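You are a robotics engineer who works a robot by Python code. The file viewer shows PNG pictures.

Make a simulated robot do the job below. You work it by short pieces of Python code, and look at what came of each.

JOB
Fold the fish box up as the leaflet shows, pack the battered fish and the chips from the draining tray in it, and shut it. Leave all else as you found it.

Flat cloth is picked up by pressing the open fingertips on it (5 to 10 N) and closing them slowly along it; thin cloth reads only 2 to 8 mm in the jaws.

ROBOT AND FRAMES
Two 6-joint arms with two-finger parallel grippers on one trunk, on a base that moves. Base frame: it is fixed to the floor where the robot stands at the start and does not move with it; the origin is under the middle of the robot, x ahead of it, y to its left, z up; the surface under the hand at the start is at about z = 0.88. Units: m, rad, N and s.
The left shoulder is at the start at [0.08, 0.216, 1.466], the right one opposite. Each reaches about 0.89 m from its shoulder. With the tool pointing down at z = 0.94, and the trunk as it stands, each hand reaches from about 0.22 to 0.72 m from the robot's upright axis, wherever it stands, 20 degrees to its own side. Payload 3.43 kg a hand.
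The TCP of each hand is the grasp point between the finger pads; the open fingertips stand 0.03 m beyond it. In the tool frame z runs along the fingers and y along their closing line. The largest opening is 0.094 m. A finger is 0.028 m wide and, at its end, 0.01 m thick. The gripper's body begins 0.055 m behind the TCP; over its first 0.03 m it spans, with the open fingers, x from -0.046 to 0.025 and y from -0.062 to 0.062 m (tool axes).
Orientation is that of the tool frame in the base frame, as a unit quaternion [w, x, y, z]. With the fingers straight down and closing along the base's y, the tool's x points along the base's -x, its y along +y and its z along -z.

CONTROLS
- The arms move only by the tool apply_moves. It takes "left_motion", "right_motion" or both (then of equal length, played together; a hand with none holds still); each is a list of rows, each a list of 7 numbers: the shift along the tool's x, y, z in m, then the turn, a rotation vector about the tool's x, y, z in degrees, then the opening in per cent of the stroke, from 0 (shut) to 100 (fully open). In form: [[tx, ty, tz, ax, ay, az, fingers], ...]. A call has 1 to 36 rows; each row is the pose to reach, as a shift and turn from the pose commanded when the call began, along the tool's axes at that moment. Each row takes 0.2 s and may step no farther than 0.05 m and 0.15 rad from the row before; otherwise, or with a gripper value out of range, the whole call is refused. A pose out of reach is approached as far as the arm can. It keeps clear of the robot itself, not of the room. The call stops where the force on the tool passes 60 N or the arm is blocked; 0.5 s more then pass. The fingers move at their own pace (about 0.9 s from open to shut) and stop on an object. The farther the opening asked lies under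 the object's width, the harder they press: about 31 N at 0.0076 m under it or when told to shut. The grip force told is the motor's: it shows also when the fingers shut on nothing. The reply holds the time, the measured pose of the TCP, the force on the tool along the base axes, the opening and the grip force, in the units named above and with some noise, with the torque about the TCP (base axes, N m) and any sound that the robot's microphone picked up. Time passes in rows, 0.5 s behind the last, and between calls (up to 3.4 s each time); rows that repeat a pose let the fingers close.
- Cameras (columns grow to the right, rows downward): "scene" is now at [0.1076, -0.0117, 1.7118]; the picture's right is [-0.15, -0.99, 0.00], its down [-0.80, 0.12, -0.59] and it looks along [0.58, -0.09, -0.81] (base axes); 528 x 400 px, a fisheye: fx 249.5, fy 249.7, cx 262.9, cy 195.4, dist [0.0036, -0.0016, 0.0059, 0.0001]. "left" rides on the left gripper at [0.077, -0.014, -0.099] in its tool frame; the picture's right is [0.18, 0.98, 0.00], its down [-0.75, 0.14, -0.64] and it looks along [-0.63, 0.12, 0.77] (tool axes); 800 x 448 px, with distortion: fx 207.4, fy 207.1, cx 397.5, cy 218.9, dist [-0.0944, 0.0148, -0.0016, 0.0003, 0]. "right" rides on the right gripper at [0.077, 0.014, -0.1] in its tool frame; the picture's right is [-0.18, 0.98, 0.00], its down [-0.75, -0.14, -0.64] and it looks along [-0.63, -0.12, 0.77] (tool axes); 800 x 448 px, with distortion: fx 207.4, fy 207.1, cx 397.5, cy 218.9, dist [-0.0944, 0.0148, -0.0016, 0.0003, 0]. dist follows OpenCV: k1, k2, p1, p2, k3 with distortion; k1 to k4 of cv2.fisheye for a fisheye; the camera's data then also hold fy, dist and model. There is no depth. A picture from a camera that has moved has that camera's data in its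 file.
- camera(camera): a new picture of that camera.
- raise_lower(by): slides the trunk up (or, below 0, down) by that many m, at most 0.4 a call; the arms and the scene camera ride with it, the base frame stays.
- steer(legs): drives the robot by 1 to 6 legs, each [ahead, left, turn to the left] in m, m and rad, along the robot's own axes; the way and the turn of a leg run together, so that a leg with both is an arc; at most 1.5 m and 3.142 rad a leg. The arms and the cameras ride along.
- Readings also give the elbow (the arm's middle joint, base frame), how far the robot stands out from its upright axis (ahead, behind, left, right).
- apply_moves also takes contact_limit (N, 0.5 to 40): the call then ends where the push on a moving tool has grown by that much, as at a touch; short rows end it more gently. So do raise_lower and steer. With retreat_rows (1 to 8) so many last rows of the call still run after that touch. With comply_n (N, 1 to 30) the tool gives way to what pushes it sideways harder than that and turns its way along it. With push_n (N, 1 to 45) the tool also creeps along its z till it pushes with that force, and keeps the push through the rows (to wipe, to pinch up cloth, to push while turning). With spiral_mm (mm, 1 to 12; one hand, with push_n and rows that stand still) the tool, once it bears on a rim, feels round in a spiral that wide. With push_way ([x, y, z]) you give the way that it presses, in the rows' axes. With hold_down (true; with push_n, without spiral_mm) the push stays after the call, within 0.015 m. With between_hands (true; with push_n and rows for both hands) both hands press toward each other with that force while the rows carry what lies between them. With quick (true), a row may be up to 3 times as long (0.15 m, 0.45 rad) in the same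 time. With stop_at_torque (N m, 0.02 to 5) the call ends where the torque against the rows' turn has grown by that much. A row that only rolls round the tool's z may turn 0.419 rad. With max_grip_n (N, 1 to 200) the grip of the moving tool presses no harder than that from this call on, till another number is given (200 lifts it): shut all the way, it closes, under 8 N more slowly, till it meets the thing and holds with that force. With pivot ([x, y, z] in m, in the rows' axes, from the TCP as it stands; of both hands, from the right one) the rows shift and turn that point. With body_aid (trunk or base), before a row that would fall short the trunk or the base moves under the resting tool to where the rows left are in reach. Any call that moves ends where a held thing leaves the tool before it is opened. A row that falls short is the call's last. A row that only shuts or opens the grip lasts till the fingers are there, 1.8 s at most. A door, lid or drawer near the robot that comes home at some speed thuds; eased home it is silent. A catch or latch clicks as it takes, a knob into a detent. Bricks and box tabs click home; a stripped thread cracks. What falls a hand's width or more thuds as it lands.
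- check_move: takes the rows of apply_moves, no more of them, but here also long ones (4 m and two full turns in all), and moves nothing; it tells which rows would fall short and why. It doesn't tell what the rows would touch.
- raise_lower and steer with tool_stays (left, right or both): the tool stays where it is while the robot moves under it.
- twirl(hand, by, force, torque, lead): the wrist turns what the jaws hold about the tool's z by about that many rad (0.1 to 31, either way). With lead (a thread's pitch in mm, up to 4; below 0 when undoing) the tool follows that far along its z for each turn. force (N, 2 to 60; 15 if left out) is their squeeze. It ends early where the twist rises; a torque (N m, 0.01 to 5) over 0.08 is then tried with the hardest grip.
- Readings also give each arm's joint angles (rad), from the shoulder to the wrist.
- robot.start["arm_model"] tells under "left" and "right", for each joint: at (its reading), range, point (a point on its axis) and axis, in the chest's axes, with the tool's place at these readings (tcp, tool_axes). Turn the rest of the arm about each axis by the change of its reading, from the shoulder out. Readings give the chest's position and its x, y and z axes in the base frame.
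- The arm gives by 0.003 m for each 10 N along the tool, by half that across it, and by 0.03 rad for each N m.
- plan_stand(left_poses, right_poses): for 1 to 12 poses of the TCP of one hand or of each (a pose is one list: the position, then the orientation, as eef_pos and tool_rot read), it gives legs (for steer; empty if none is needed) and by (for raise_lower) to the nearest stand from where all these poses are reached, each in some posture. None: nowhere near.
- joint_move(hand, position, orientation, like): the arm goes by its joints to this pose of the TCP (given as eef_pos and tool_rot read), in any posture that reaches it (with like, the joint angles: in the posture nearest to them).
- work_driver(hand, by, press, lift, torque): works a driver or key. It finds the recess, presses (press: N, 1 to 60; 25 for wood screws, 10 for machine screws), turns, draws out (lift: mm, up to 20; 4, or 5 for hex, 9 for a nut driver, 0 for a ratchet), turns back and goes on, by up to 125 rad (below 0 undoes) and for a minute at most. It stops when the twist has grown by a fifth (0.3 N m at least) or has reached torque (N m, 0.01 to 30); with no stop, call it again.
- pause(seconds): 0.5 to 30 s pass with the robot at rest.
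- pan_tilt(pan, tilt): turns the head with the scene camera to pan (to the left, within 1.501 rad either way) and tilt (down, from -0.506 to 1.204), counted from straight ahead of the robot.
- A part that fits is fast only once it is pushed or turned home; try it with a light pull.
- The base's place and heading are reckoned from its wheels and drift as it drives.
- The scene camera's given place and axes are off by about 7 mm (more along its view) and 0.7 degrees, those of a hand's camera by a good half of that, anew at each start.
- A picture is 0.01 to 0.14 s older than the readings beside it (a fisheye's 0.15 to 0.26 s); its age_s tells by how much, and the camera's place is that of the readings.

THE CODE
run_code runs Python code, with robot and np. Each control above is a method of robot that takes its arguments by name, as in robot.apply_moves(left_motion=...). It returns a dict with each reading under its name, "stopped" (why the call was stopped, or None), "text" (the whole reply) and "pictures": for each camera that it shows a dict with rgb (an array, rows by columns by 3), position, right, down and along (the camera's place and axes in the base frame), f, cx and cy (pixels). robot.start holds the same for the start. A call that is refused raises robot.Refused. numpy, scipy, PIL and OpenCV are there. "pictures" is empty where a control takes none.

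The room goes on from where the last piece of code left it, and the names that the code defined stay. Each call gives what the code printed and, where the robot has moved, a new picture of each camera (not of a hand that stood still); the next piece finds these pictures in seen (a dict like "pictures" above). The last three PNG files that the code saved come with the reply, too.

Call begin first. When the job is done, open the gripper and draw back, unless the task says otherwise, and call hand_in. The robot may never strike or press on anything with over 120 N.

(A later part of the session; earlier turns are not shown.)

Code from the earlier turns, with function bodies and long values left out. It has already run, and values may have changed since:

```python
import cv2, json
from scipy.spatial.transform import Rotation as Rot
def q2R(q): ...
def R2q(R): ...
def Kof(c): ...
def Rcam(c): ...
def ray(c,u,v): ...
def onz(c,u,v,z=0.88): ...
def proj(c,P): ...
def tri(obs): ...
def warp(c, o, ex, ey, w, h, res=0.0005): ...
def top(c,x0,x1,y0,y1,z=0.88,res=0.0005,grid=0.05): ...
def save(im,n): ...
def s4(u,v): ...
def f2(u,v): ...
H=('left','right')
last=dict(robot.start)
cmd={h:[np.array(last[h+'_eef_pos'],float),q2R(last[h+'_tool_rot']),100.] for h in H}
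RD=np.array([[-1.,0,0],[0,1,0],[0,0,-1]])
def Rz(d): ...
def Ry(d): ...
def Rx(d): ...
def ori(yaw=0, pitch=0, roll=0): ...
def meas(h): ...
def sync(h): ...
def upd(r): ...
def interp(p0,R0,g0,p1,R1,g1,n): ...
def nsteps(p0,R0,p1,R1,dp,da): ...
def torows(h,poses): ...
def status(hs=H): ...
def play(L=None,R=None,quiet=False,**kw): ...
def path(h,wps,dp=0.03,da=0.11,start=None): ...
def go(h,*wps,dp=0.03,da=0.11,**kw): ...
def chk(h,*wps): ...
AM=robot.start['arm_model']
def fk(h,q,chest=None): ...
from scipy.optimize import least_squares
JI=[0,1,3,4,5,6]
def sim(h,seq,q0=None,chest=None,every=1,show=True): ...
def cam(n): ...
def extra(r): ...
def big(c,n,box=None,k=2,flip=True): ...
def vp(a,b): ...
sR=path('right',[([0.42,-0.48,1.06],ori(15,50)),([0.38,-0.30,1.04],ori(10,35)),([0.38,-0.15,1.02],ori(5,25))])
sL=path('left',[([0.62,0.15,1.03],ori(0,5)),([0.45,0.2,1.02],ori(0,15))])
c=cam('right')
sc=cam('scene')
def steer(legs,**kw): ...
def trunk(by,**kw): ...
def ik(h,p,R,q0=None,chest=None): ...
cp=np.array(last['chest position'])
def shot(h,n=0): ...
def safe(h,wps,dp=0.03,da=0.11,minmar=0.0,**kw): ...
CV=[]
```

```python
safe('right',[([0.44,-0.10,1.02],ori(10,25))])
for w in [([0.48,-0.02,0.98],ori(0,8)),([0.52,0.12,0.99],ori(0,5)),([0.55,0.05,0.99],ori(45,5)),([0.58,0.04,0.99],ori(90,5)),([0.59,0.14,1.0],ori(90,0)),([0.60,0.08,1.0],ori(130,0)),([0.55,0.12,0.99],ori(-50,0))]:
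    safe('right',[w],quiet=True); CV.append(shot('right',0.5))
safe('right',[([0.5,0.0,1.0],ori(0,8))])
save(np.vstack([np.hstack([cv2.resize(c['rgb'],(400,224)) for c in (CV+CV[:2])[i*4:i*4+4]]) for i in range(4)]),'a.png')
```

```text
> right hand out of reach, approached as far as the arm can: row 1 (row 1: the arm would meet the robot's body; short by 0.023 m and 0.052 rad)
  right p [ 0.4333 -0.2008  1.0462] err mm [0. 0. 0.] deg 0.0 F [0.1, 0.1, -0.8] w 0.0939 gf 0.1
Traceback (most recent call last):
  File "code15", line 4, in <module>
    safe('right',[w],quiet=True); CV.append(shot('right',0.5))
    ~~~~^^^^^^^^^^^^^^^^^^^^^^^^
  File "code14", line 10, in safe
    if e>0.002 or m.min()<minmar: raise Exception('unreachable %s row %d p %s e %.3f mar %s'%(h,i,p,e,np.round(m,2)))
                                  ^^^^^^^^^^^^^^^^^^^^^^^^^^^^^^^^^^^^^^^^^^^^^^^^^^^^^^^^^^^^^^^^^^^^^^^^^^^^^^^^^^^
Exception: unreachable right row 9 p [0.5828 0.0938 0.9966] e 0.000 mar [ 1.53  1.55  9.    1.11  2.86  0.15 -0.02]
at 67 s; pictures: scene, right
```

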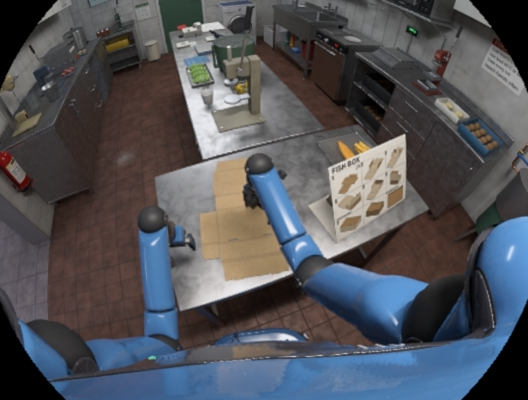

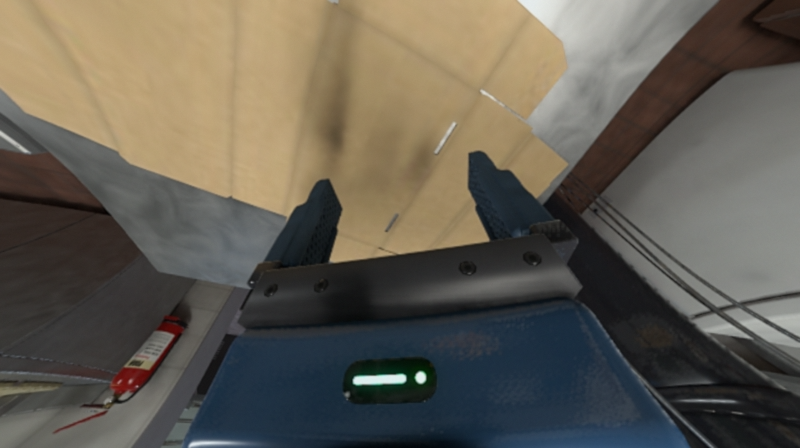

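```python
safe('right',[([0.56,0.1,0.99],ori(40,0)),([0.55,0.12,0.99],ori(-50,0))],quiet=True); CV.append(shot('right',0.5))
safe('right',[([0.5,0.0,1.0],ori(0,8))])
from scipy.ndimage import map_coordinates, gaussian_filter
# blank frame: u along length (toward lid), v to the left, origin mid front crease
def outline(d):
    # returns list of segments (p0,p1,outward normal) for v>0 and mirrored
    S=[]
    for s in (1,-1):
        S+=[((0.008,s*d['ws']),(d['us']-0.006,s*d['ws']),(0,s)),
            ((-0.034,s*d['ws']),(-0.004,s*d['ws']),(0,s)),
            ((d['us'],s*0.122),(d['us'],s*(d['ws']-0.005)),(1,0)),
            ((d['ue'],s*0.122),(d['ue'],s*0.16),(-1,0)),
            ((-0.135,s*d['wi']),(-0.078,s*d['wi']),(0,s)),
            ((d['ui'],s*0.0),(d['ui'],s*0.04),(-1,0)),
            ((d['ui'],s*0.083),(d['ui'],s*0.102),(-1,0)),
            ((d['ut'],s*0.05),(d['ut'],s*0.074),(-1,0)),
            ((0.146,s*d['wb']),(0.198,s*d['wb']),(0,s)),
            ((0.22,s*d['wl']),(0.32,s*d['wl']),(0,s)),
            ((d['uf'],0),(d['uf'],s*0.085),(1,0))]
    return S
D=dict(ws=0.179,us=0.137,ue=-0.058,wi=0.109,ui=-0.14,ut=-0.143,wb=0.114,wl=0.118,uf=0.396)
DK=list(D)
CAL={h:np.zeros(6) for h in H+('scene',)}
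def fix(c,cal=None):
    cal=CAL[c['hand']] if cal is None else cal
    R=Rcam(c); R2=R@Rot.from_rotvec(cal[3:]).as_matrix()
    o=dict(c); o['position']=np.array(c['position'])+R@cal[:3]; o['right'],o['down'],o['along']=R2.T; return o
def b2w(pose,uv):
    uv=np.atleast_2d(uv); c_,s_=np.cos(pose[2]),np.sin(pose[2])
    return np.stack([pose[0]+c_*uv[:,0]-s_*uv[:,1],pose[1]+s_*uv[:,0]+c_*uv[:,1],np.full(len(uv),pose[3])],1)
def tanimg(c):
    a=c['rgb'].astype(float); return gaussian_filter(a[...,0]-a[...,2],0.5)
GM={}
for h in H:
    st=np.stack([c['rgb'].astype(float) for c in CV if c['hand']==h]); 
    m=np.zeros((448,800),np.uint8)
    poly={'left':[(185,448),(190,380),(230,262),(243,230),(318,152),(334,154),(334,200),(322,236),(452,250),(448,205),(458,178),(474,178),(530,255),(580,400),(580,448)],
          'right':[(180,448),(238,320),(250,265),(316,176),(334,176),(346,208),(334,258),(482,238),(466,200),(466,149),(488,149),(580,228),(584,295),(690,448)]}[h]
    cv2.fillPoly(m,[np.array(poly)],1); GM[h]=cv2.dilate(m,np.ones((7,7)))>0
def detect(c,pose,D,rng=0.008):
    T=tanimg(c); cc=fix(c); out=[]
    ts=np.linspace(-rng,rng,41)
    for k,(a,b,n) in enumerate(outline(D)):
        L=np.hypot(b[0]-a[0],b[1]-a[1])
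        for t in np.linspace(0,1,max(2,int(L/0.008))):
            p=np.array(a)*(1-t)+np.array(b)*t
            px=proj(cc,b2w(pose,p+ts[:,None]*np.array(n)))
            if np.isnan(px).any() or px[:,0].min()<2 or px[:,0].max()>T.shape[1]-3 or px[:,1].min()<2 or px[:,1].max()>T.shape[0]-3: continue
            if c['hand'] in GM and GM[c['hand']][px[:,1].astype(int),px[:,0].astype(int)].any(): continue
            if np.linalg.norm(px[0]-px[-1])<rng*600: continue
            v=map_coordinates(T,px[:,::-1].T,order=1)
            hi=v[:4].mean(); lo=v[-4:].mean()
            if hi<40 or lo>hi-35: continue
            mid=(hi+lo)/2; i=np.argmax(v<mid)
            if i==0: continue
            f=(v[i-1]-mid)/(v[i-1]-v[i]); out.append((k,*(px[i-1]*(1-f)+px[i]*f)))
    return np.array(out)
def normrays(c,px):
    return cv2.undistortPointsIter(px.reshape(-1,1,2).astype(float),Kof(c),np.array(c['dist']),None,None,(3,200,1e-9))[:,0]
def resid(c,det,nr,pose,D,cal):
    cc=fix(c,cal); d=np.c_[nr,np.ones(len(nr))]@Rcam(cc).T
    t=(pose[3]-cc['position'][2])/d[:,2]; P=cc['position']+d*t[:,None]
    c_,s_=np.cos(pose[2]),np.sin(pose[2]); dx=P[:,0]-pose[0];dy=P[:,1]-pose[1]
    uv=np.stack([c_*dx+s_*dy,-s_*dx+c_*dy],1)
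    S=outline(D); A=np.array([s[0] for s in S]);N=np.array([s[2] for s in S]);k=det[:,0].astype(int)
    dist=np.linalg.norm(P-cc['position'],axis=1)
    return ((uv-A[k])*N[k]).sum(1)*1000*(0.23/dist)**1.5
pose=np.array([0.551,0.117,np.radians(2.3),0.882])
for it,rng in enumerate((0.01,0.006,0.005)):
    dets=[detect(c,pose,D,rng) for c in CV]; nrs=[normrays(c,d[:,1:]) for c,d in zip(CV,dets)]
    def F(x):
        ps=x[:4];DD=dict(zip(DK,x[4:13]));cal={'left':x[13:19],'right':x[19:25]}
        r=[resid(c,d,n,ps,DD,cal[c['hand']]) for c,d,n in zip(CV,dets,nrs)]
        return np.concatenate(r+[x[13:16]/0.004,x[16:19]/0.007,x[19:22]/0.004,x[22:25]/0.007,[(DD['ue']+0.058)*1e4]])
    s=least_squares(F,np.r_[pose,[D[k] for k in DK],CAL['left'],CAL['right']],loss='soft_l1',x_scale=0.001)
    x=s.x;pose=x[:4];D=dict(zip(DK,x[4:13]));CAL['left']=x[13:19];CAL['right']=x[19:25]
    print([len(d) for d in dets],'rms',np.sqrt(np.mean(s.fun**2)),np.median(np.abs(s.fun)))
print(pose,np.degrees(pose[2]),{k:round(v,4) for k,v in D.items()},CAL)
```

```text
right p [ 0.5013 -0.0021  1.0011] err mm [ 1.3 -2.1  1.1] deg 0.2 F [0.2, 0.4, 0.5] w 0.0939 gf 0.1
[56, 52, 78, 55, 54, 42, 52, 53, 39, 49, 51, 41, 30, 60] rms 0.5766801986688522 0.31913856729097856
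[57, 54, 80, 62, 55, 46, 52, 56, 41, 50, 74, 62, 35, 60] rms 0.5254783271179937 0.3039401269907671
[57, 54, 80, 62, 58, 46, 52, 57, 41, 51, 73, 62, 35, 61] rms 0.5068551898235815 0.2899754826453487
[0.5529 0.1171 0.0417 0.8771] 2.3899217737740592 {'ws': np.float64(0.1828), 'us': np.float64(0.1373), 'ue': np.float64(-0.058), 'wi': np.float64(0.1122), 'ui': np.float64(-0.1441), 'ut': np.float64(-0.147), 'wb': np.float64(0.1163), 'wl': np.float64(0.1199), 'uf': np.float64(0.4027)} {'left': array([ 0.0013, -0.0007, -0.0016, -0.002 ,  0.0036, -0.0016]), 'right': array([-0.0021, -0.0011,  0.0074, -0.0013,  0.0049,  0.0106]), 'scene': array([0., 0., 0., 0., 0., 0.])}
at 76 s; pictures: scene, right
```

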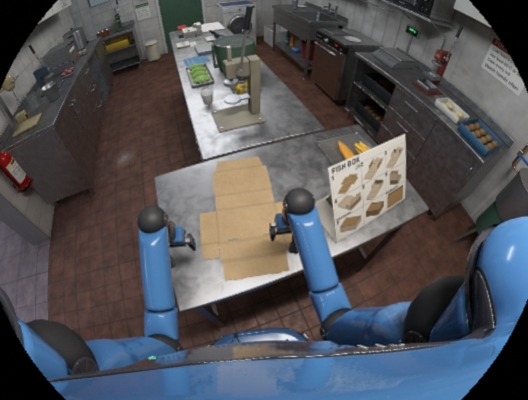

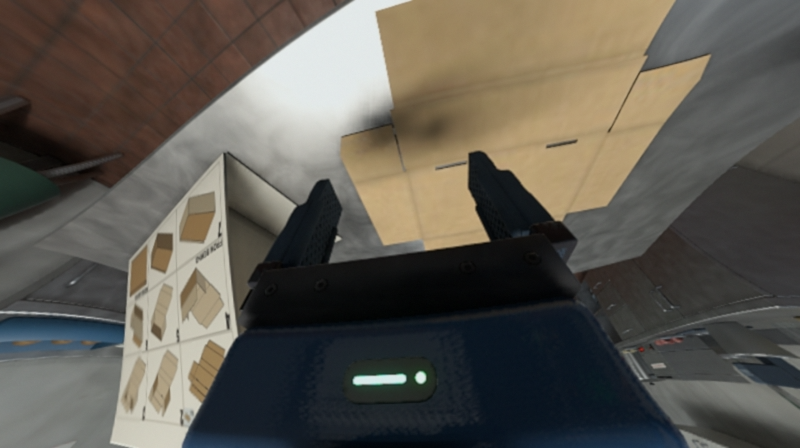

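```python
def rest(t=0.5):
    r=robot.pause(seconds=t); upd(r); return r
def touch(h,xy,R=RD,z0=0.925,z1=0.895,g=0,lim=3):
    safe(h,[([xy[0],xy[1],z0],R,g)],quiet=True)
    r=go(h,([xy[0],xy[1],z1],),dp=0.002,contact_limit=lim,quiet=True)
    rest(0.6); p=meas(h)[0];F=last[h+'_force']
    print(h,'touch',p,F,last[h+'_width'])
    go(h,([xy[0],xy[1],z0],R),quiet=True)
    return p,F
safe('left',[([0.6,0.34,0.96],RD,0)],quiet=True)
touch('left',(0.6,0.34)); touch('left',(0.6,0.27))
safe('left',[([0.58,0.36,0.98],RD,0)],quiet=True)
safe('right',[([0.58,0.05,0.96],RD,0)],quiet=True)
touch('right',(0.58,0.05)); touch('right',(0.62,0.12))
```

```text
STOPPED stopped in row 10 (left hand): the force on the tool changed by as much as was asked; the commanded pose now lies on the row's line, as far along as the tool got
left touch [0.5981 0.3403 0.9103] [-0.5, 0.2, 0.8] 0.0001
STOPPED stopped in row 9 (left hand): the force on the tool changed by as much as was asked; the commanded pose now lies on the row's line, as far along as the tool got
left touch [0.6008 0.2695 0.9121] [-0.4, 0.7, 0.5] 0.0001
STOPPED stopped in row 9 (right hand): the force on the tool changed by as much as was asked; the commanded pose now lies on the row's line, as far along as the tool got
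right touch [0.5818 0.0481 0.9135] [-0.1, -0.3, 0.9] 0.0002
STOPPED stopped in row 8 (right hand): the force on the tool changed by as much as was asked; the commanded pose now lies on the row's line, as far along as the tool got
right touch [0.62   0.1214 0.9127] [0.3, 0.8, 0.9] 0.0002
at 97 s; pictures: scene, right, left
```

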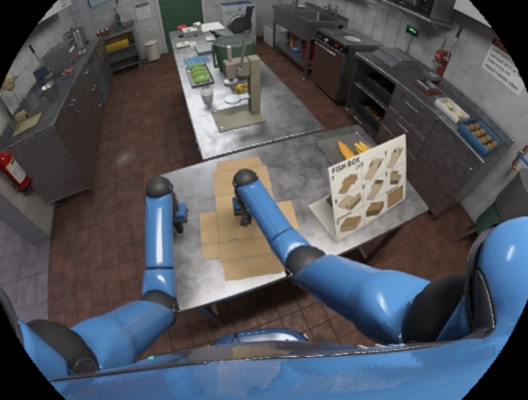

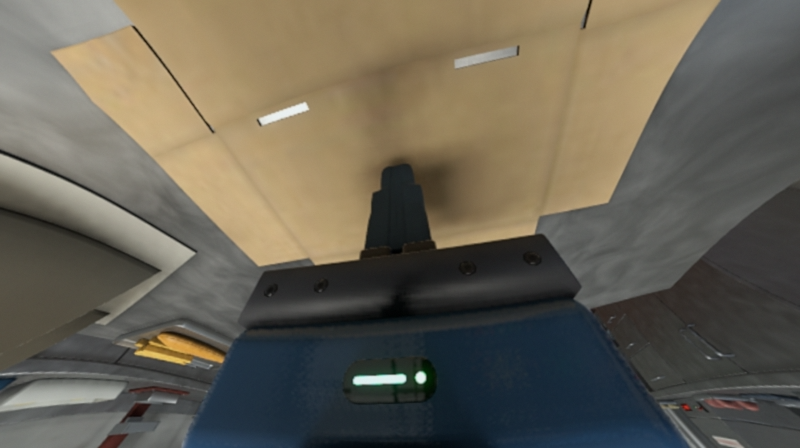

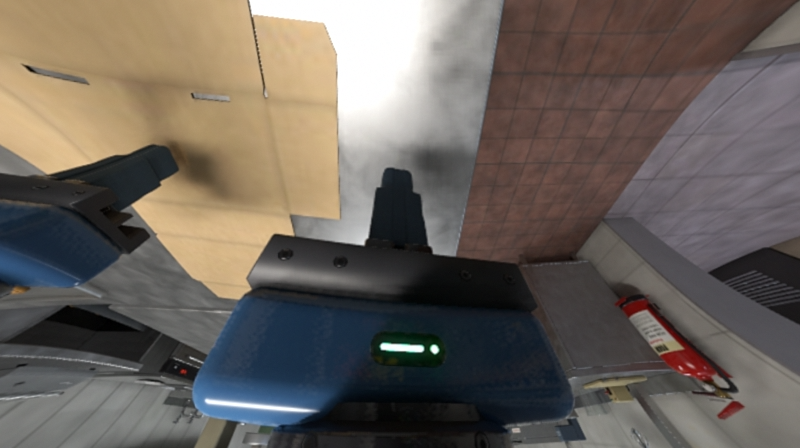

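```python
CV2=CV+[shot('right'),shot('left')]
pose[3]=0.882
for it,rng in enumerate((0.008,0.005)):
    dets=[detect(c,pose,D,rng) for c in CV2]; nrs=[normrays(c,d[:,1:]) for c,d in zip(CV2,dets)]
    def F(x):
        ps=x[:4];DD=dict(zip(DK,x[4:13]));cal={'left':x[13:19],'right':x[19:25]}
        r=[resid(c,d,n,ps,DD,cal[c['hand']]) for c,d,n in zip(CV2,dets,nrs)]
        return np.concatenate(r+[x[13:16]/0.004,x[16:19]/0.007,x[19:22]/0.004,x[22:25]/0.007,[(DD['ue']+0.058)*1e4,(ps[3]-0.882)*1e5]])
    s=least_squares(F,np.r_[pose,[D[k] for k in DK],CAL['left'],CAL['right']],loss='soft_l1',x_scale=0.001)
    x=s.x;pose=x[:4];D=dict(zip(DK,x[4:13]));CAL['left']=x[13:19];CAL['right']=x[19:25]
    print([len(d) for d in dets],'rms',np.sqrt(np.mean(s.fun**2)),np.median(np.abs(s.fun)))
print(pose,np.degrees(pose[2]),{k:round(float(v),4) for k,v in D.items()},CAL)
def btop(c,u0,u1,v0,v1,res=0.0003,h=0.0,grid=0.02,ps=None):
    ps=pose if ps is None else ps
    eu=np.array([np.cos(ps[2]),np.sin(ps[2]),0]);ev=np.array([-eu[1],eu[0],0])
    o=np.array([ps[0],ps[1],ps[3]+h])+u1*eu+v1*ev
    im=warp(fix(c),o,-ev,-eu,v1-v0,u1-u0,res).copy(); ov=im.copy()
    if grid:
        for x in np.arange(np.ceil(u0/grid)*grid,u1,grid):
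            v=int(round((u1-x)/res)); cv2.line(ov,(0,v),(im.shape[1],v),(0,255,255),1)
            for I in (im,ov): cv2.putText(I,'%d'%round(x*1000),(2,v-2),0,0.45,(255,0,0),1)
        for y in np.arange(np.ceil(v0/grid)*grid,v1,grid):
            u=int(round((v1-y)/res)); cv2.line(ov,(u,0),(u,im.shape[0]),(0,255,255),1)
            for I in (im,ov): cv2.putText(I,'%d'%round(y*1000),(u+2,12),0,0.45,(255,0,0),1)
    return cv2.addWeighted(im,0.8,ov,0.2,0)
save(btop(CV[5],-0.16,0.06,-0.2,0.2),'a.png')
save(btop(CV[12],-0.05,0.42,-0.2,0.2,res=0.0004),'b.png')
big(CV2[-1],'c.png',(0,100,240,320),5)
```

```text
[37, 52, 59, 39, 52, 44, 52, 32, 39, 46, 54, 39, 32, 43, 31, 9] rms 0.5753112231559327 0.3839727193691188
[57, 54, 76, 62, 58, 46, 52, 53, 41, 51, 74, 61, 34, 47, 37, 22] rms 0.5342896908169477 0.30196553624812567
[0.5528 0.1171 0.0405 0.882 ] 2.321421204297369 {'ws': 0.1831, 'us': 0.1376, 'ue': -0.058, 'wi': 0.1123, 'ui': -0.1442, 'ut': -0.1471, 'wb': 0.1165, 'wl': 0.1201, 'uf': 0.4041} {'left': array([ 0.0013,  0.0032, -0.0053,  0.0009,  0.0034, -0.0003]), 'right': array([-0.0018,  0.0026,  0.004 ,  0.0014,  0.0033,  0.011 ]), 'scene': array([0., 0., 0., 0., 0., 0.])}
at 97 s; pictures: a.png, b.png, c.png
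```

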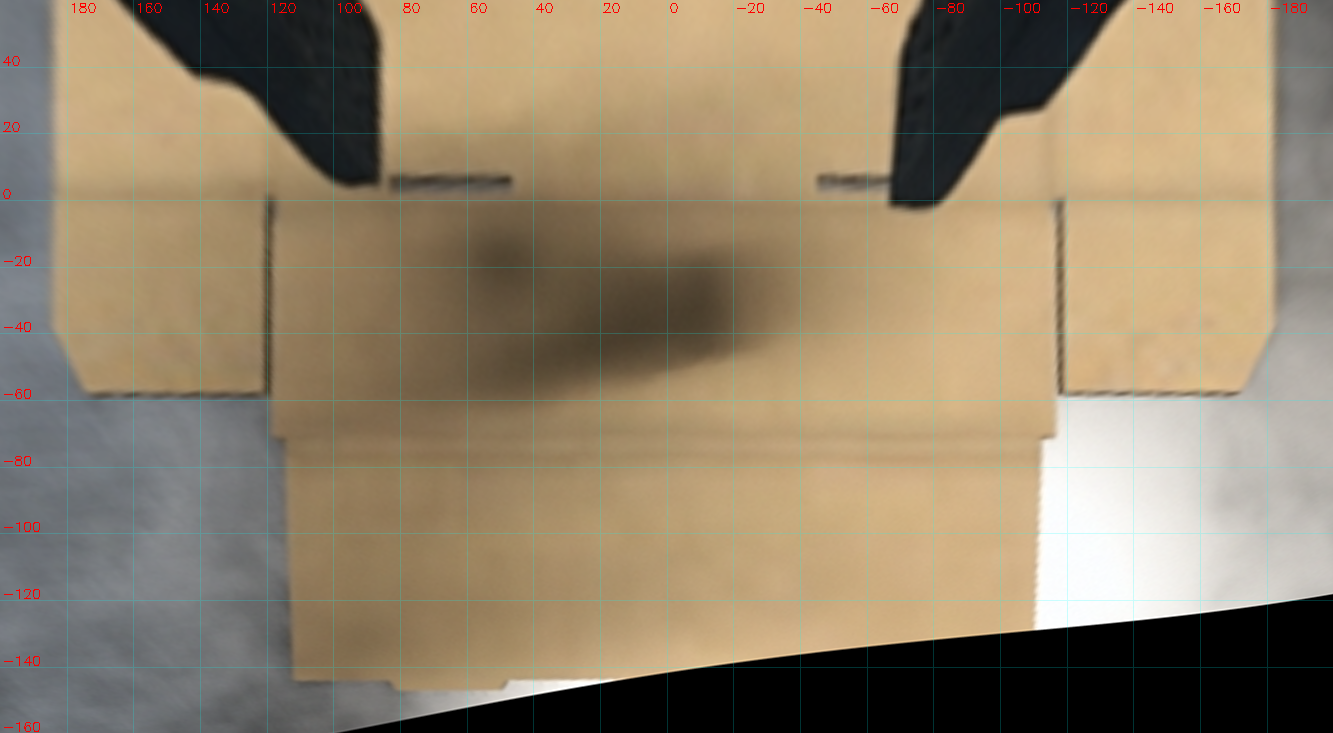

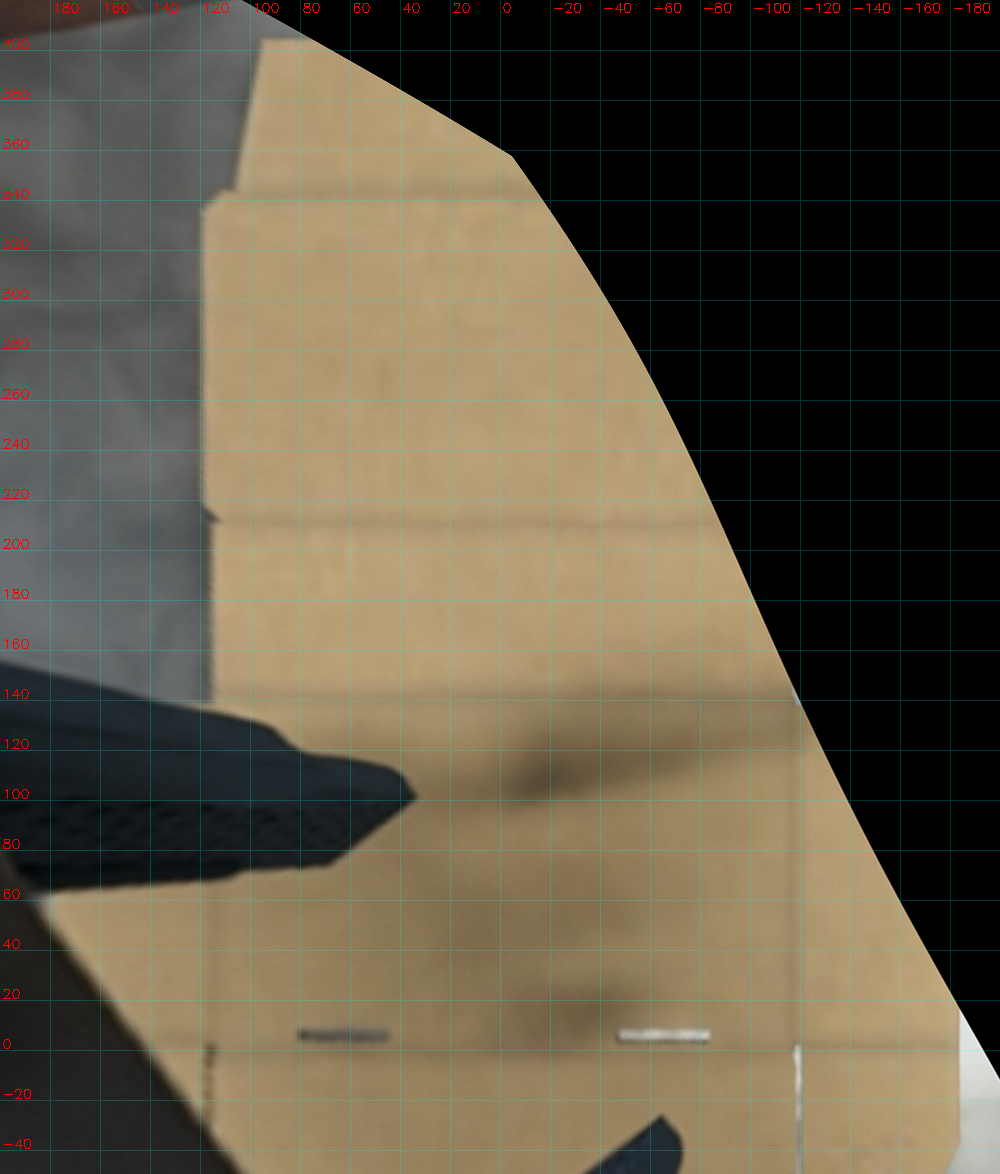

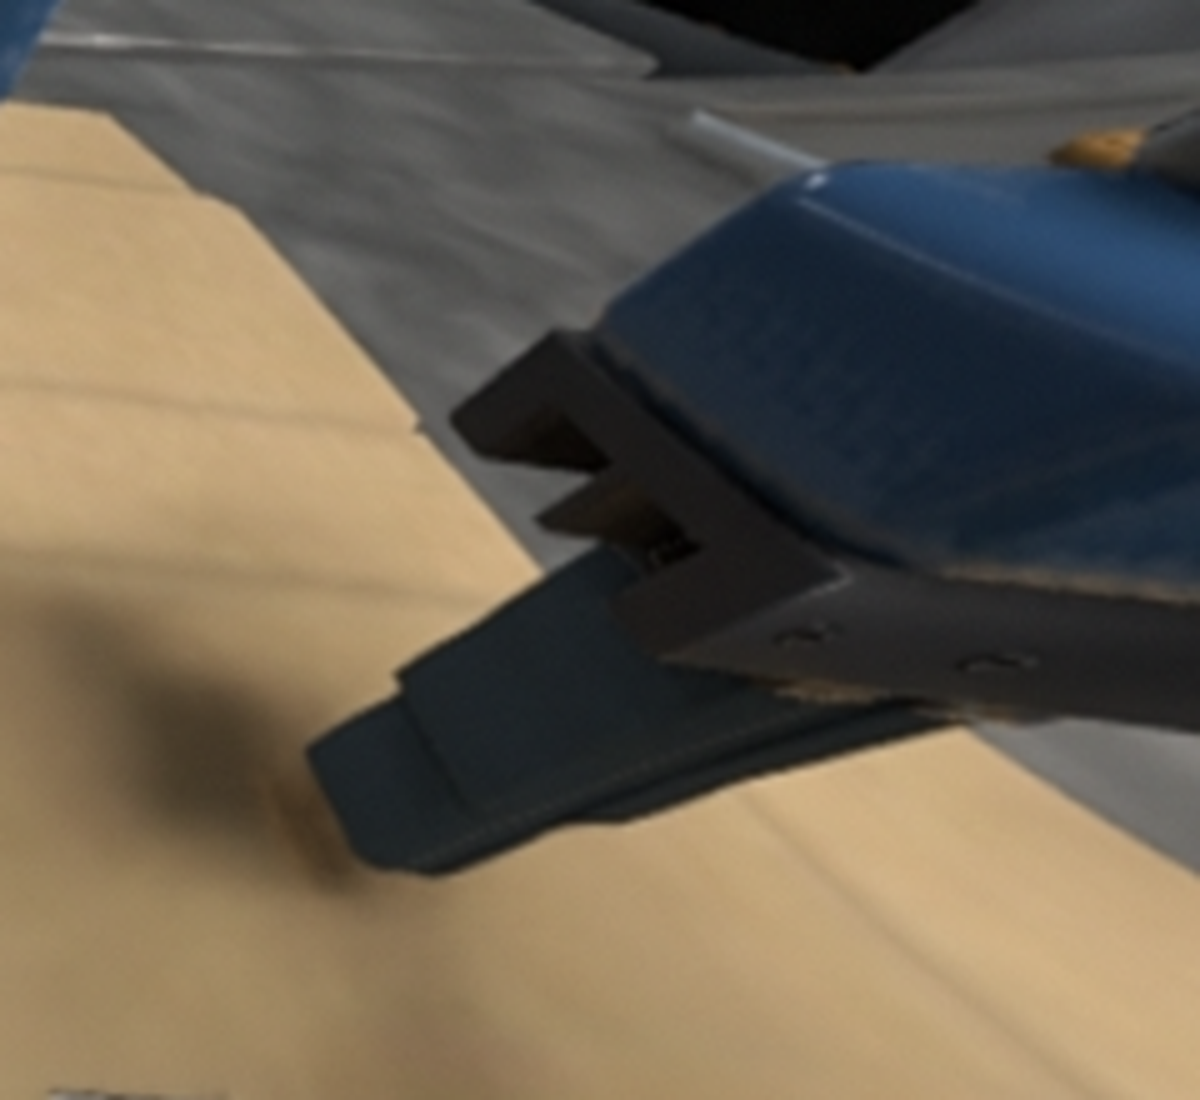

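```python
ZT=0.880
def B(u,v,h,ps=None):
    ps=pose if ps is None else ps
    c_,s_=np.cos(ps[2]),np.sin(ps[2]); return np.array([ps[0]+c_*u-s_*v,ps[1]+s_*u+c_*v,ZT+h])
def toB(P,ps=None):
    ps=pose if ps is None else ps
    c_,s_=np.cos(ps[2]),np.sin(ps[2]); d=np.array(P)-[ps[0],ps[1],ZT]; return np.array([c_*d[0]+s_*d[1],-s_*d[0]+c_*d[1],d[2]])
def RB(yaw=0,tu=0,tv=0):
    # tool down, yaw in the box frame; fingertips lean toward +u by tu and toward +v by tv
    return Rz(np.degrees(pose[2]))@Rx(tv)@Ry(-tu)@Rz(yaw)@RD
def at(P,R,pt=(0,0,0.03),g=None): return (np.array(P)-R@np.array(pt),R,g)
def tip(h,pt=(0,0,0.03)):
    p,R=meas(h); return toB(p+R@np.array(pt))
def hold(h,n=12):
    r=robot.apply_moves(**{h+'_motion':[[0,0,0,0,0,0,cmd[h][2]]]*6},push_n=n,hold_down=True); upd(r); sync(h)
    print('hold',h,extra(r),tip(h),last[h+'_force'])
Rh=RB(90,0,10)
safe('right',[at(B(0.07,-0.04,0.03),Rh,g=0),at(B(0.07,-0.04,0.007),Rh,g=0)])
hold('right',12)
RL=RB(0,0,-2.5); PL=(0,0.047,0.03)
safe('left',[at(B(0.065,0.192,0.04),RL,PL,100)]); rest()
safe('left',[at(B(0.065,0.190,0.008),RL,PL,100)])
go('left',at(B(0.065,0.190,-0.005),RL,PL,100),dp=0.002,contact_limit=3)
rest(); print(tip('left',PL),last['left_force'],last['right_force'])
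```

```text
right p [0.6236 0.0742 0.9156] err mm [-1.  -0.6 -0.9] deg 0.2 F [-0.2, 0.3, 0.5] w 0.0002 gf 23.5
hold right  [ 0.0689 -0.0407  0.0056] [-2.6, -2.3, 11.2]
  left p [0.6087 0.265  0.9527] err mm [-3.2 -1.   0.7] deg 0.3 F [0.8, 0.3, 1.0] w 0.0938 gf 0.1
  left p [0.6108 0.2648 0.9215] err mm [-1.1  0.8  1.5] deg 0.5 F [-0.4, 1.1, 1.0] w 0.0938 gf 0.0
  > stopped in row 7 (left hand): the force on the tool changed by as much as was asked; the commanded pose now lies on the row's line, as far along as the tool got
STOPPED stopped in row 7 (left hand): the force on the tool changed by as much as was asked; the commanded pose now lies on the row's line, as far along as the tool got
  left p [0.6102 0.2641 0.9126] err mm [0. 0. 0.] deg 0.0 F [-0.2, 0.3, 1.4] w 0.0938 gf 0.0
[0.0633 0.1903 0.0007] [0.0, 0.0, 1.4] [-1.4, -2.6, 11.6]
at 108 s; pictures: scene, right, left
```

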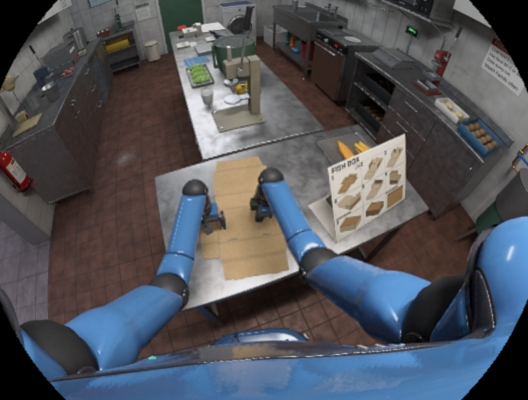

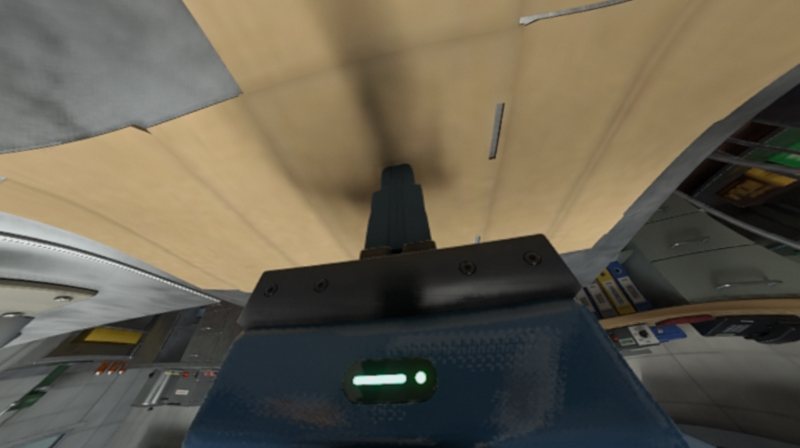

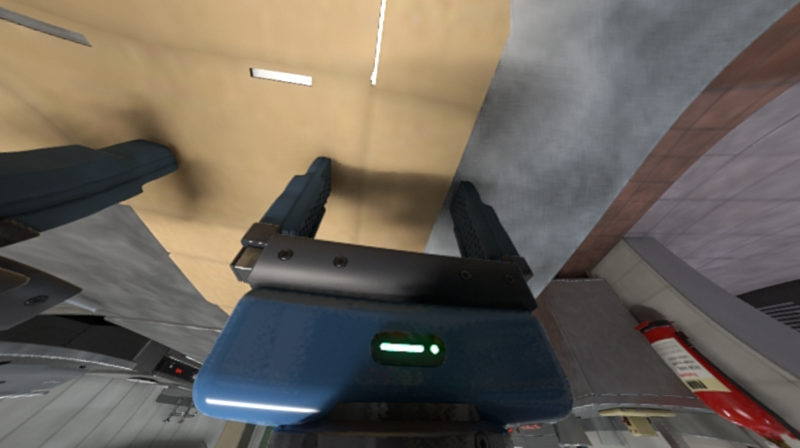

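```python
def dB(du=0,dv=0,dh=0):
    c_,s_=np.cos(pose[2]),np.sin(pose[2]); return np.array([c_*du-s_*dv,s_*du+c_*dv,dh])
def rel(h,du=0,dv=0,dh=0,g=None,**kw):
    return go(h,(cmd[h][0]+dB(du,dv,dh),None,g),**kw)
def rep(h,pt=(0,0,0.03),t=0.5):
    if t: rest(t)
    print(h,'tip mm',np.round(tip(h,pt)*1000,1),'FL',last['left_force'],'FR',last['right_force'],'w',last[h+'_width'])
rel('left',dv=-0.005,dp=0.002,quiet=True); rep('left',PL)
for i in range(6):
    rel('left',dv=-0.001,dp=0.001,quiet=True); rep('left',PL)
    if last['left_force'][1]>5: break
```

```text
left tip mm [ 64.4 186.7   0.8] FL [-0.7, 0.8, 0.6] FR [-2.7, -3.4, 12.6] w 0.0938
left tip mm [ 63.7 184.5  -0.3] FL [-0.5, 1.1, 0.8] FR [-1.2, -3.1, 12.4] w 0.0938
left tip mm [ 63.8 184.1  -0.7] FL [0.0, 1.2, 1.0] FR [-2.4, -2.5, 12.0] w 0.0938
left tip mm [ 63.9 183.7  -0.9] FL [-1.2, 3.6, 1.8] FR [-1.6, -2.4, 12.0] w 0.0938
left tip mm [ 64.1 183.3   0. ] FL [0.6, 4.9, 0.3] FR [-1.4, -3.8, 12.2] w 0.0938
left tip mm [ 64.1 183.5  -0.2] FL [-1.0, 4.9, 0.5] FR [-1.5, -3.5, 12.7] w 0.0938
left tip mm [ 64.2 183.3  -0.2] FL [1.0, 6.8, 1.0] FR [-2.0, -3.6, 12.6] w 0.0938
at 115 s; pictures: scene, left
```

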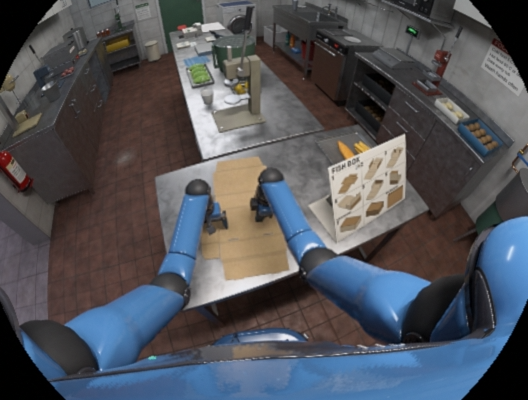

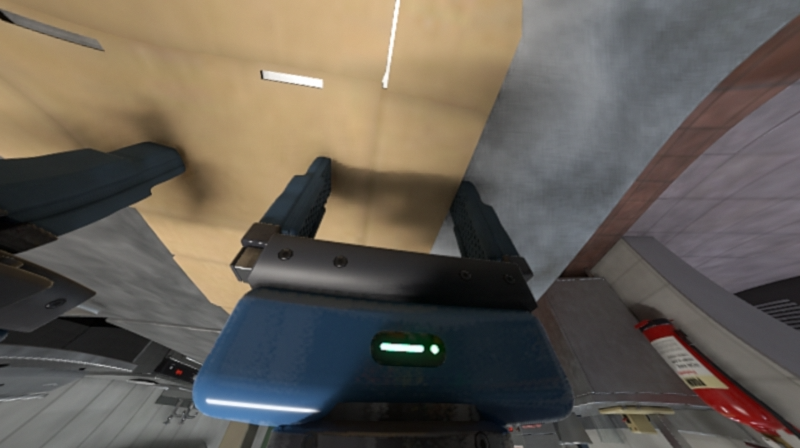

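```python
p0=cmd['left'][0].copy(); Lw=0.065
def arcL(a): a=np.radians(a); return p0+dB(0,-Lw*(1-np.cos(a)),Lw*np.sin(a))
prev=0
for a in (4,10,18,28):
    go('left',*[(arcL(t),) for t in np.linspace(prev,a,4)[1:]],quiet=True); prev=a; rep('left',PL)
```

```text
left tip mm [ 64.2 182.9   4.2] FL [-1.3, 7.3, 0.0] FR [-1.0, -3.8, 12.1] w 0.0938
left tip mm [ 62.8 181.6  12. ] FL [0.1, 8.7, -0.3] FR [-1.0, -3.2, 11.3] w 0.0938
left tip mm [ 65.3 180.7  19.7] FL [-0.3, 8.0, -0.9] FR [-1.2, -4.5, 10.1] w 0.0938
left tip mm [ 62.9 171.5  31.5] FL [-0.6, -0.3, -0.2] FR [-1.5, -4.0, 12.4] w 0.0938
at 121 s; pictures: scene, left
```

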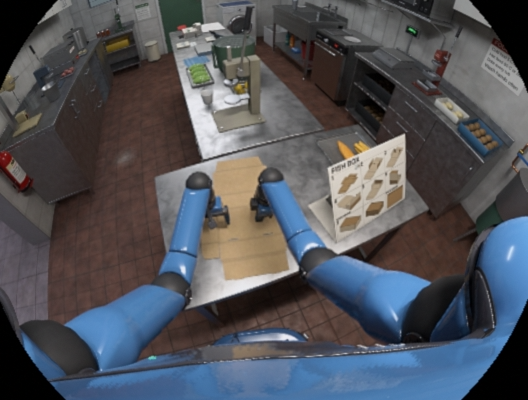

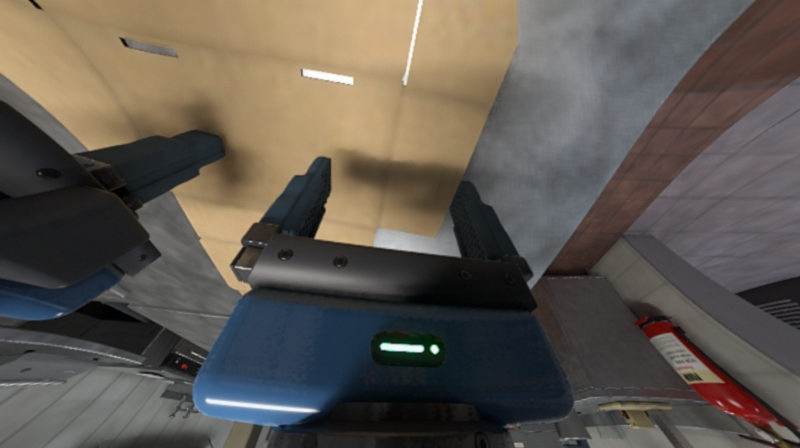

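```python
ANG=dict(sL=0,sR=0,eL=0,eR=0,f=0,s1=0,s2=0,b=0,l=0,t=0)
def hingeT(pt,ax,deg):
    T=np.eye(4);R=Rot.from_rotvec(np.radians(deg)*np.array(ax,float)).as_matrix();T[:3,:3]=R;T[:3,3]=np.array(pt)-R@np.array(pt);return T
HZ=0.0015
def panels(A,ps=None):
    P={}; z=0.002
    def add(n,T,pts): P[n]=np.array([(T@[u,v,z,1])[:3] for u,v in pts])
    I=np.eye(4); add('floor',I,[(0,-.117),(.141,-.117),(.141,.117),(0,.117)])
    for s,n in ((1,'L'),(-1,'R')):
        add('slot'+n,I,[(.0035,s*.046),(.008,s*.046),(.008,s*.082),(.0035,s*.082)])
        T=hingeT((0,s*.1175,HZ),(s,0,0),A['s'+n]); add('s'+n,T,[(.002,s*.1175),(.1376,s*.1175),(.1376,s*.183),(.002,s*.183)])
        T2=T@hingeT((.002,0,HZ),(0,1,0),A['e'+n]); add('e'+n,T2,[(.002,s*.1195),(.002,s*.183),(-.038,s*.183),(-.058,s*.173),(-.058,s*.1195)])
    T=hingeT((0,0,HZ),(0,1,0),A['f']); add('f',T,[(0,-.117),(0,.117),(-.0705,.117),(-.0705,-.117)])
    T=T@hingeT((-.0705,0,HZ),(0,1,0),A['s1']); add('s1',T,[(-.0705,-.113),(-.0705,.113),(-.0775,.113),(-.0775,-.113)])
    T=T@hingeT((-.0775,0,HZ),(0,1,0),A['s2']); add('s2',T,[(-.0775,-.113),(-.0775,.113),(-.144,.111),(-.144,.082),(-.147,.081),(-.147,.048),(-.144,.047),(-.144,-.047),(-.147,-.048),(-.147,-.081),(-.144,-.082),(-.144,-.111)])
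    T=hingeT((.141,0,HZ),(0,-1,0),A['b']); add('b',T,[(.141,-.1165),(.211,-.1165),(.211,.1165),(.141,.1165)])
    T=T@hingeT((.211,0,HZ),(0,-1,0),A['l']); add('l',T,[(.211,-.113),(.218,-.12),(.335,-.12),(.342,-.113),(.342,.113),(.335,.12),(.218,.12),(.211,.113)])
    T=T@hingeT((.342,0,HZ),(0,-1,0),A['t']); add('t',T,[(.342,-.106),(.404,-.096),(.404,.096),(.342,.106)])
    return P
def overlay(c,A=None,ps=None,k=2,box=None,flip=None,only=None,col=(0,255,0)):
    A=ANG if A is None else {**ANG,**A}
    cc=fix(c); im=cv2.resize(c['rgb'],None,fx=k,fy=k,interpolation=cv2.INTER_CUBIC)
    for n,pts in panels(A).items():
        if only and n not in only: continue
        W=np.array([B(*p,ps) for p in pts])
        for a,b in zip(W,np.roll(W,-1,0)):
            px=proj(cc,a+(b-a)*np.linspace(0,1,max(2,int(np.linalg.norm(b-a)/0.004)))[:,None])
            for q in px:
                if not np.isnan(q).any(): cv2.circle(im,(int(round((q[0]+.5)*k-.5)),int(round((q[1]+.5)*k-.5))),1,col,-1)
    if box: im=im[box[1]*k:box[3]*k,box[0]*k:box[2]*k]
    if flip is None: flip=c['hand']!='scene'
    return np.ascontiguousarray(im[::-1,::-1]) if flip else im
cL=shot('left')
save(overlay(cL,k=3,box=(200,0,620,280)),'a.png')
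d=ray(fix(cL),441,236); o=toB(fix(cL)['position']); d=toB(fix(cL)['position']+d)-o
for a in (0,5,10,15):
    print(a,proj(fix(cL),[B(*panels({**ANG,'sL':a})['sL'][2]),B(*panels({**ANG,'sL':a})['eL'][2])]))
```

```text
0 [[435.8706 236.0253]
 [516.2101  42.4665]]
5 [[436.1427 239.6141]
 [519.66    41.9425]]
10 [[435.9779 243.239 ]
 [522.5862  41.1403]]
15 [[435.3515 246.8736]
 [524.9075  40.0306]]
at 121 s; pictures: a.png
```

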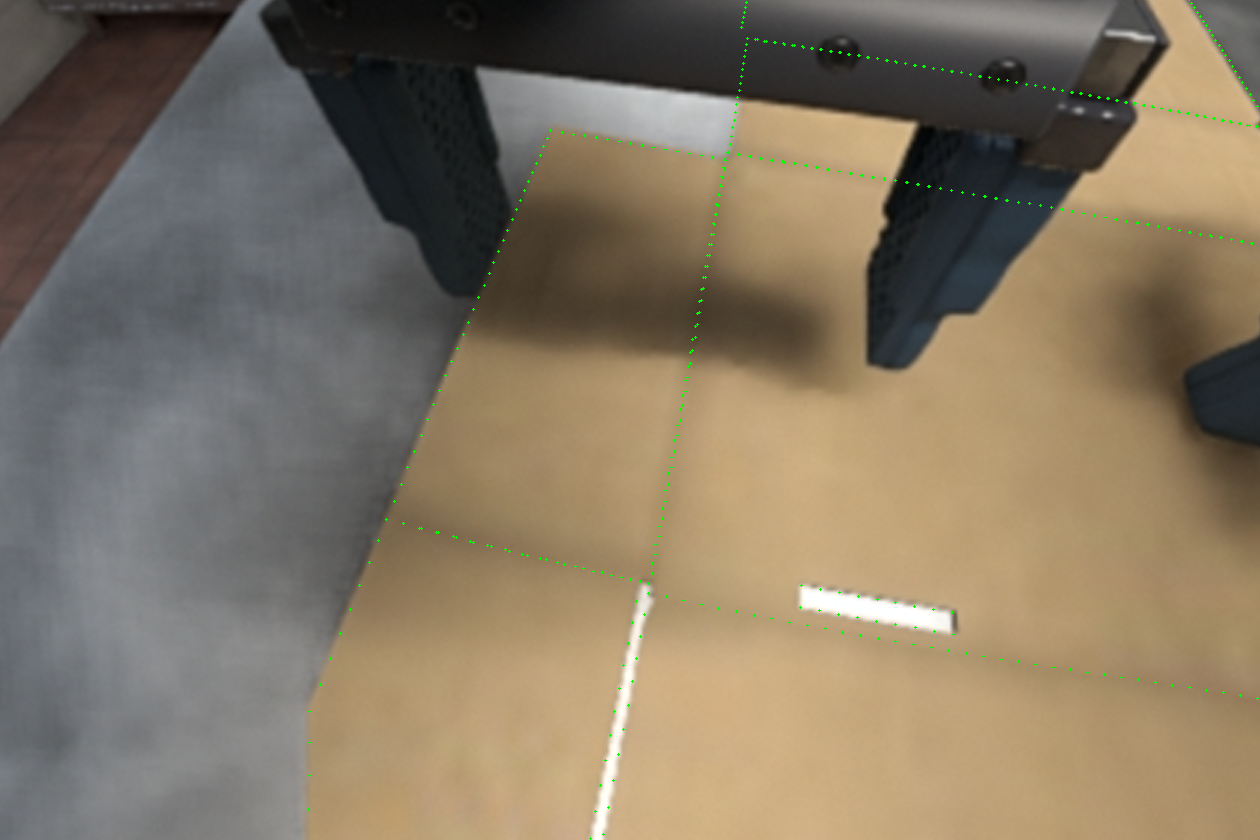

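```python
hold('right',22)
RL=RB(0,0,-2.0)
safe('left',[at(B(0.065,0.190,0.03),RL,PL,100),at(B(0.065,0.188,0.006),RL,PL,100)],quiet=True)
go('left',at(B(0.065,0.188,-0.005),RL,PL,100),dp=0.002,contact_limit=3,quiet=True)
rel('left',dv=-0.005,dh=-0.001,dp=0.002,quiet=True); rep('left',PL)
for i in range(8):
    rel('left',dv=-0.0015,dp=0.001,quiet=True); rep('left',PL,0)
    if last['left_force'][1]>13: break
p0=cmd['left'][0].copy()
def arcL(a): a=np.radians(a); return p0+dB(0,-Lw*(1-np.cos(a)),Lw*np.sin(a))
go('left',*[(arcL(t),) for t in (3,8,14,21,28,35,42,48)],quiet=True); rep('left',PL,0)
```

```text
hold right  [ 0.0704 -0.0406  0.0046] [-3.5, -4.5, 21.0]
STOPPED stopped in row 6 (left hand): the force on the tool changed by as much as was asked; the commanded pose now lies on the row's line, as far along as the tool got
left tip mm [ 64.7 183.4  -0.2] FL [-0.1, 1.9, 2.8] FR [-3.4, -4.8, 20.5] w 0.0938
left tip mm [ 64.7 183.2  -0.3] FL [1.0, 1.9, 3.6] FR [-3.8, -5.3, 19.9] w 0.0938
left tip mm [ 64.7 183.1  -0.3] FL [-3.4, 6.0, 2.8] FR [-2.3, -6.0, 20.2] w 0.0938
left tip mm [ 64.7 183.   -0.3] FL [-1.9, 7.6, 2.3] FR [-3.7, -6.1, 20.0] w 0.0938
left tip mm [ 63.9 181.8  -0. ] FL [-0.3, 13.4, 3.1] FR [-3.1, -8.1, 21.0] w 0.0938
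left tip mm [ 65.3 158.2  49.6] FL [-0.9, 5.0, 2.8] FR [-2.8, -5.8, 19.9] w 0.0938
at 131 s; pictures: scene, left
```

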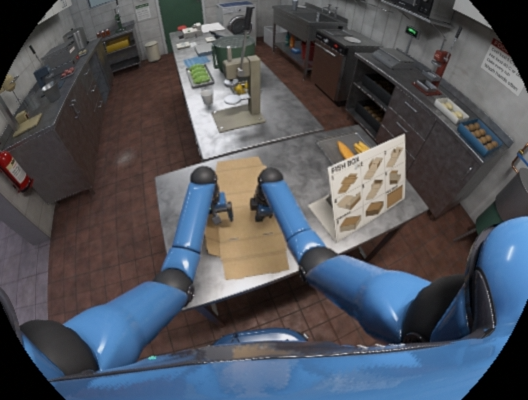

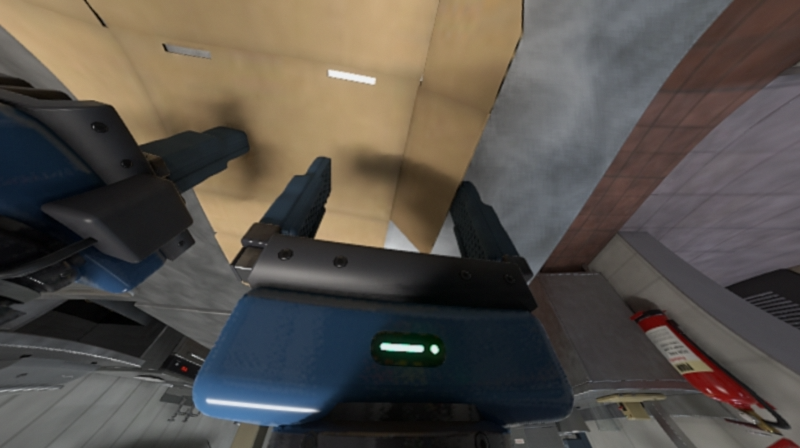

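```python
def pad(g,s=1): return (0,s*0.00047*g,0.03)
rel('left',dh=-0.002,g=65,quiet=True); rel('left',dh=-0.004,g=32,quiet=True); rep('left',pad(32))
sync('left')
def wallpt(a,h): return 0.1175+h/np.tan(np.radians(a))+0.001
for a in (90,100,112):
    go('left',at(B(0.065,wallpt(a,0.042),0.042),RL,pad(32),32),dp=0.006,quiet=True); rep('left',pad(32))
go('left',at(B(0.065,0.125,0.042),RL,pad(32),32),dp=0.006,quiet=True); rep('left',pad(32))
go('left',at(B(0.065,0.14,0.045),RL,pad(32),45),at(B(0.065,0.14,0.085),RL,pad(32),45),dp=0.012,quiet=True); rep('left',pad(32))
cL=shot('left')
save(overlay(cL,dict(sL=90),k=3,box=(200,0,620,280)),'a.png')
```

```text
left tip mm [ 64.5 124.8  42.8] FL [-0.6, 2.0, 0.9] FR [-2.9, -5.1, 20.9] w 0.0308
left tip mm [ 65.4 118.5  43.6] FL [-1.1, 3.6, 3.1] FR [-2.2, -5.8, 19.7] w 0.0309
left tip mm [ 63.6 111.7  42.8] FL [-1.3, 1.9, 1.6] FR [-2.3, -5.1, 19.6] w 0.0309
left tip mm [ 65.8 101.3  41.6] FL [-0.5, 2.6, -0.3] FR [-3.9, -5.6, 20.7] w 0.031
left tip mm [ 66.3 124.4  41.7] FL [-0.9, 1.4, 0.6] FR [-3.5, -4.7, 21.3] w 0.0306
left tip mm [ 65.9 138.9  83.6] FL [0.0, 0.5, -0.5] FR [-3.4, -4.3, 21.4] w 0.0426
at 141 s; pictures: scene, left, a.png
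```

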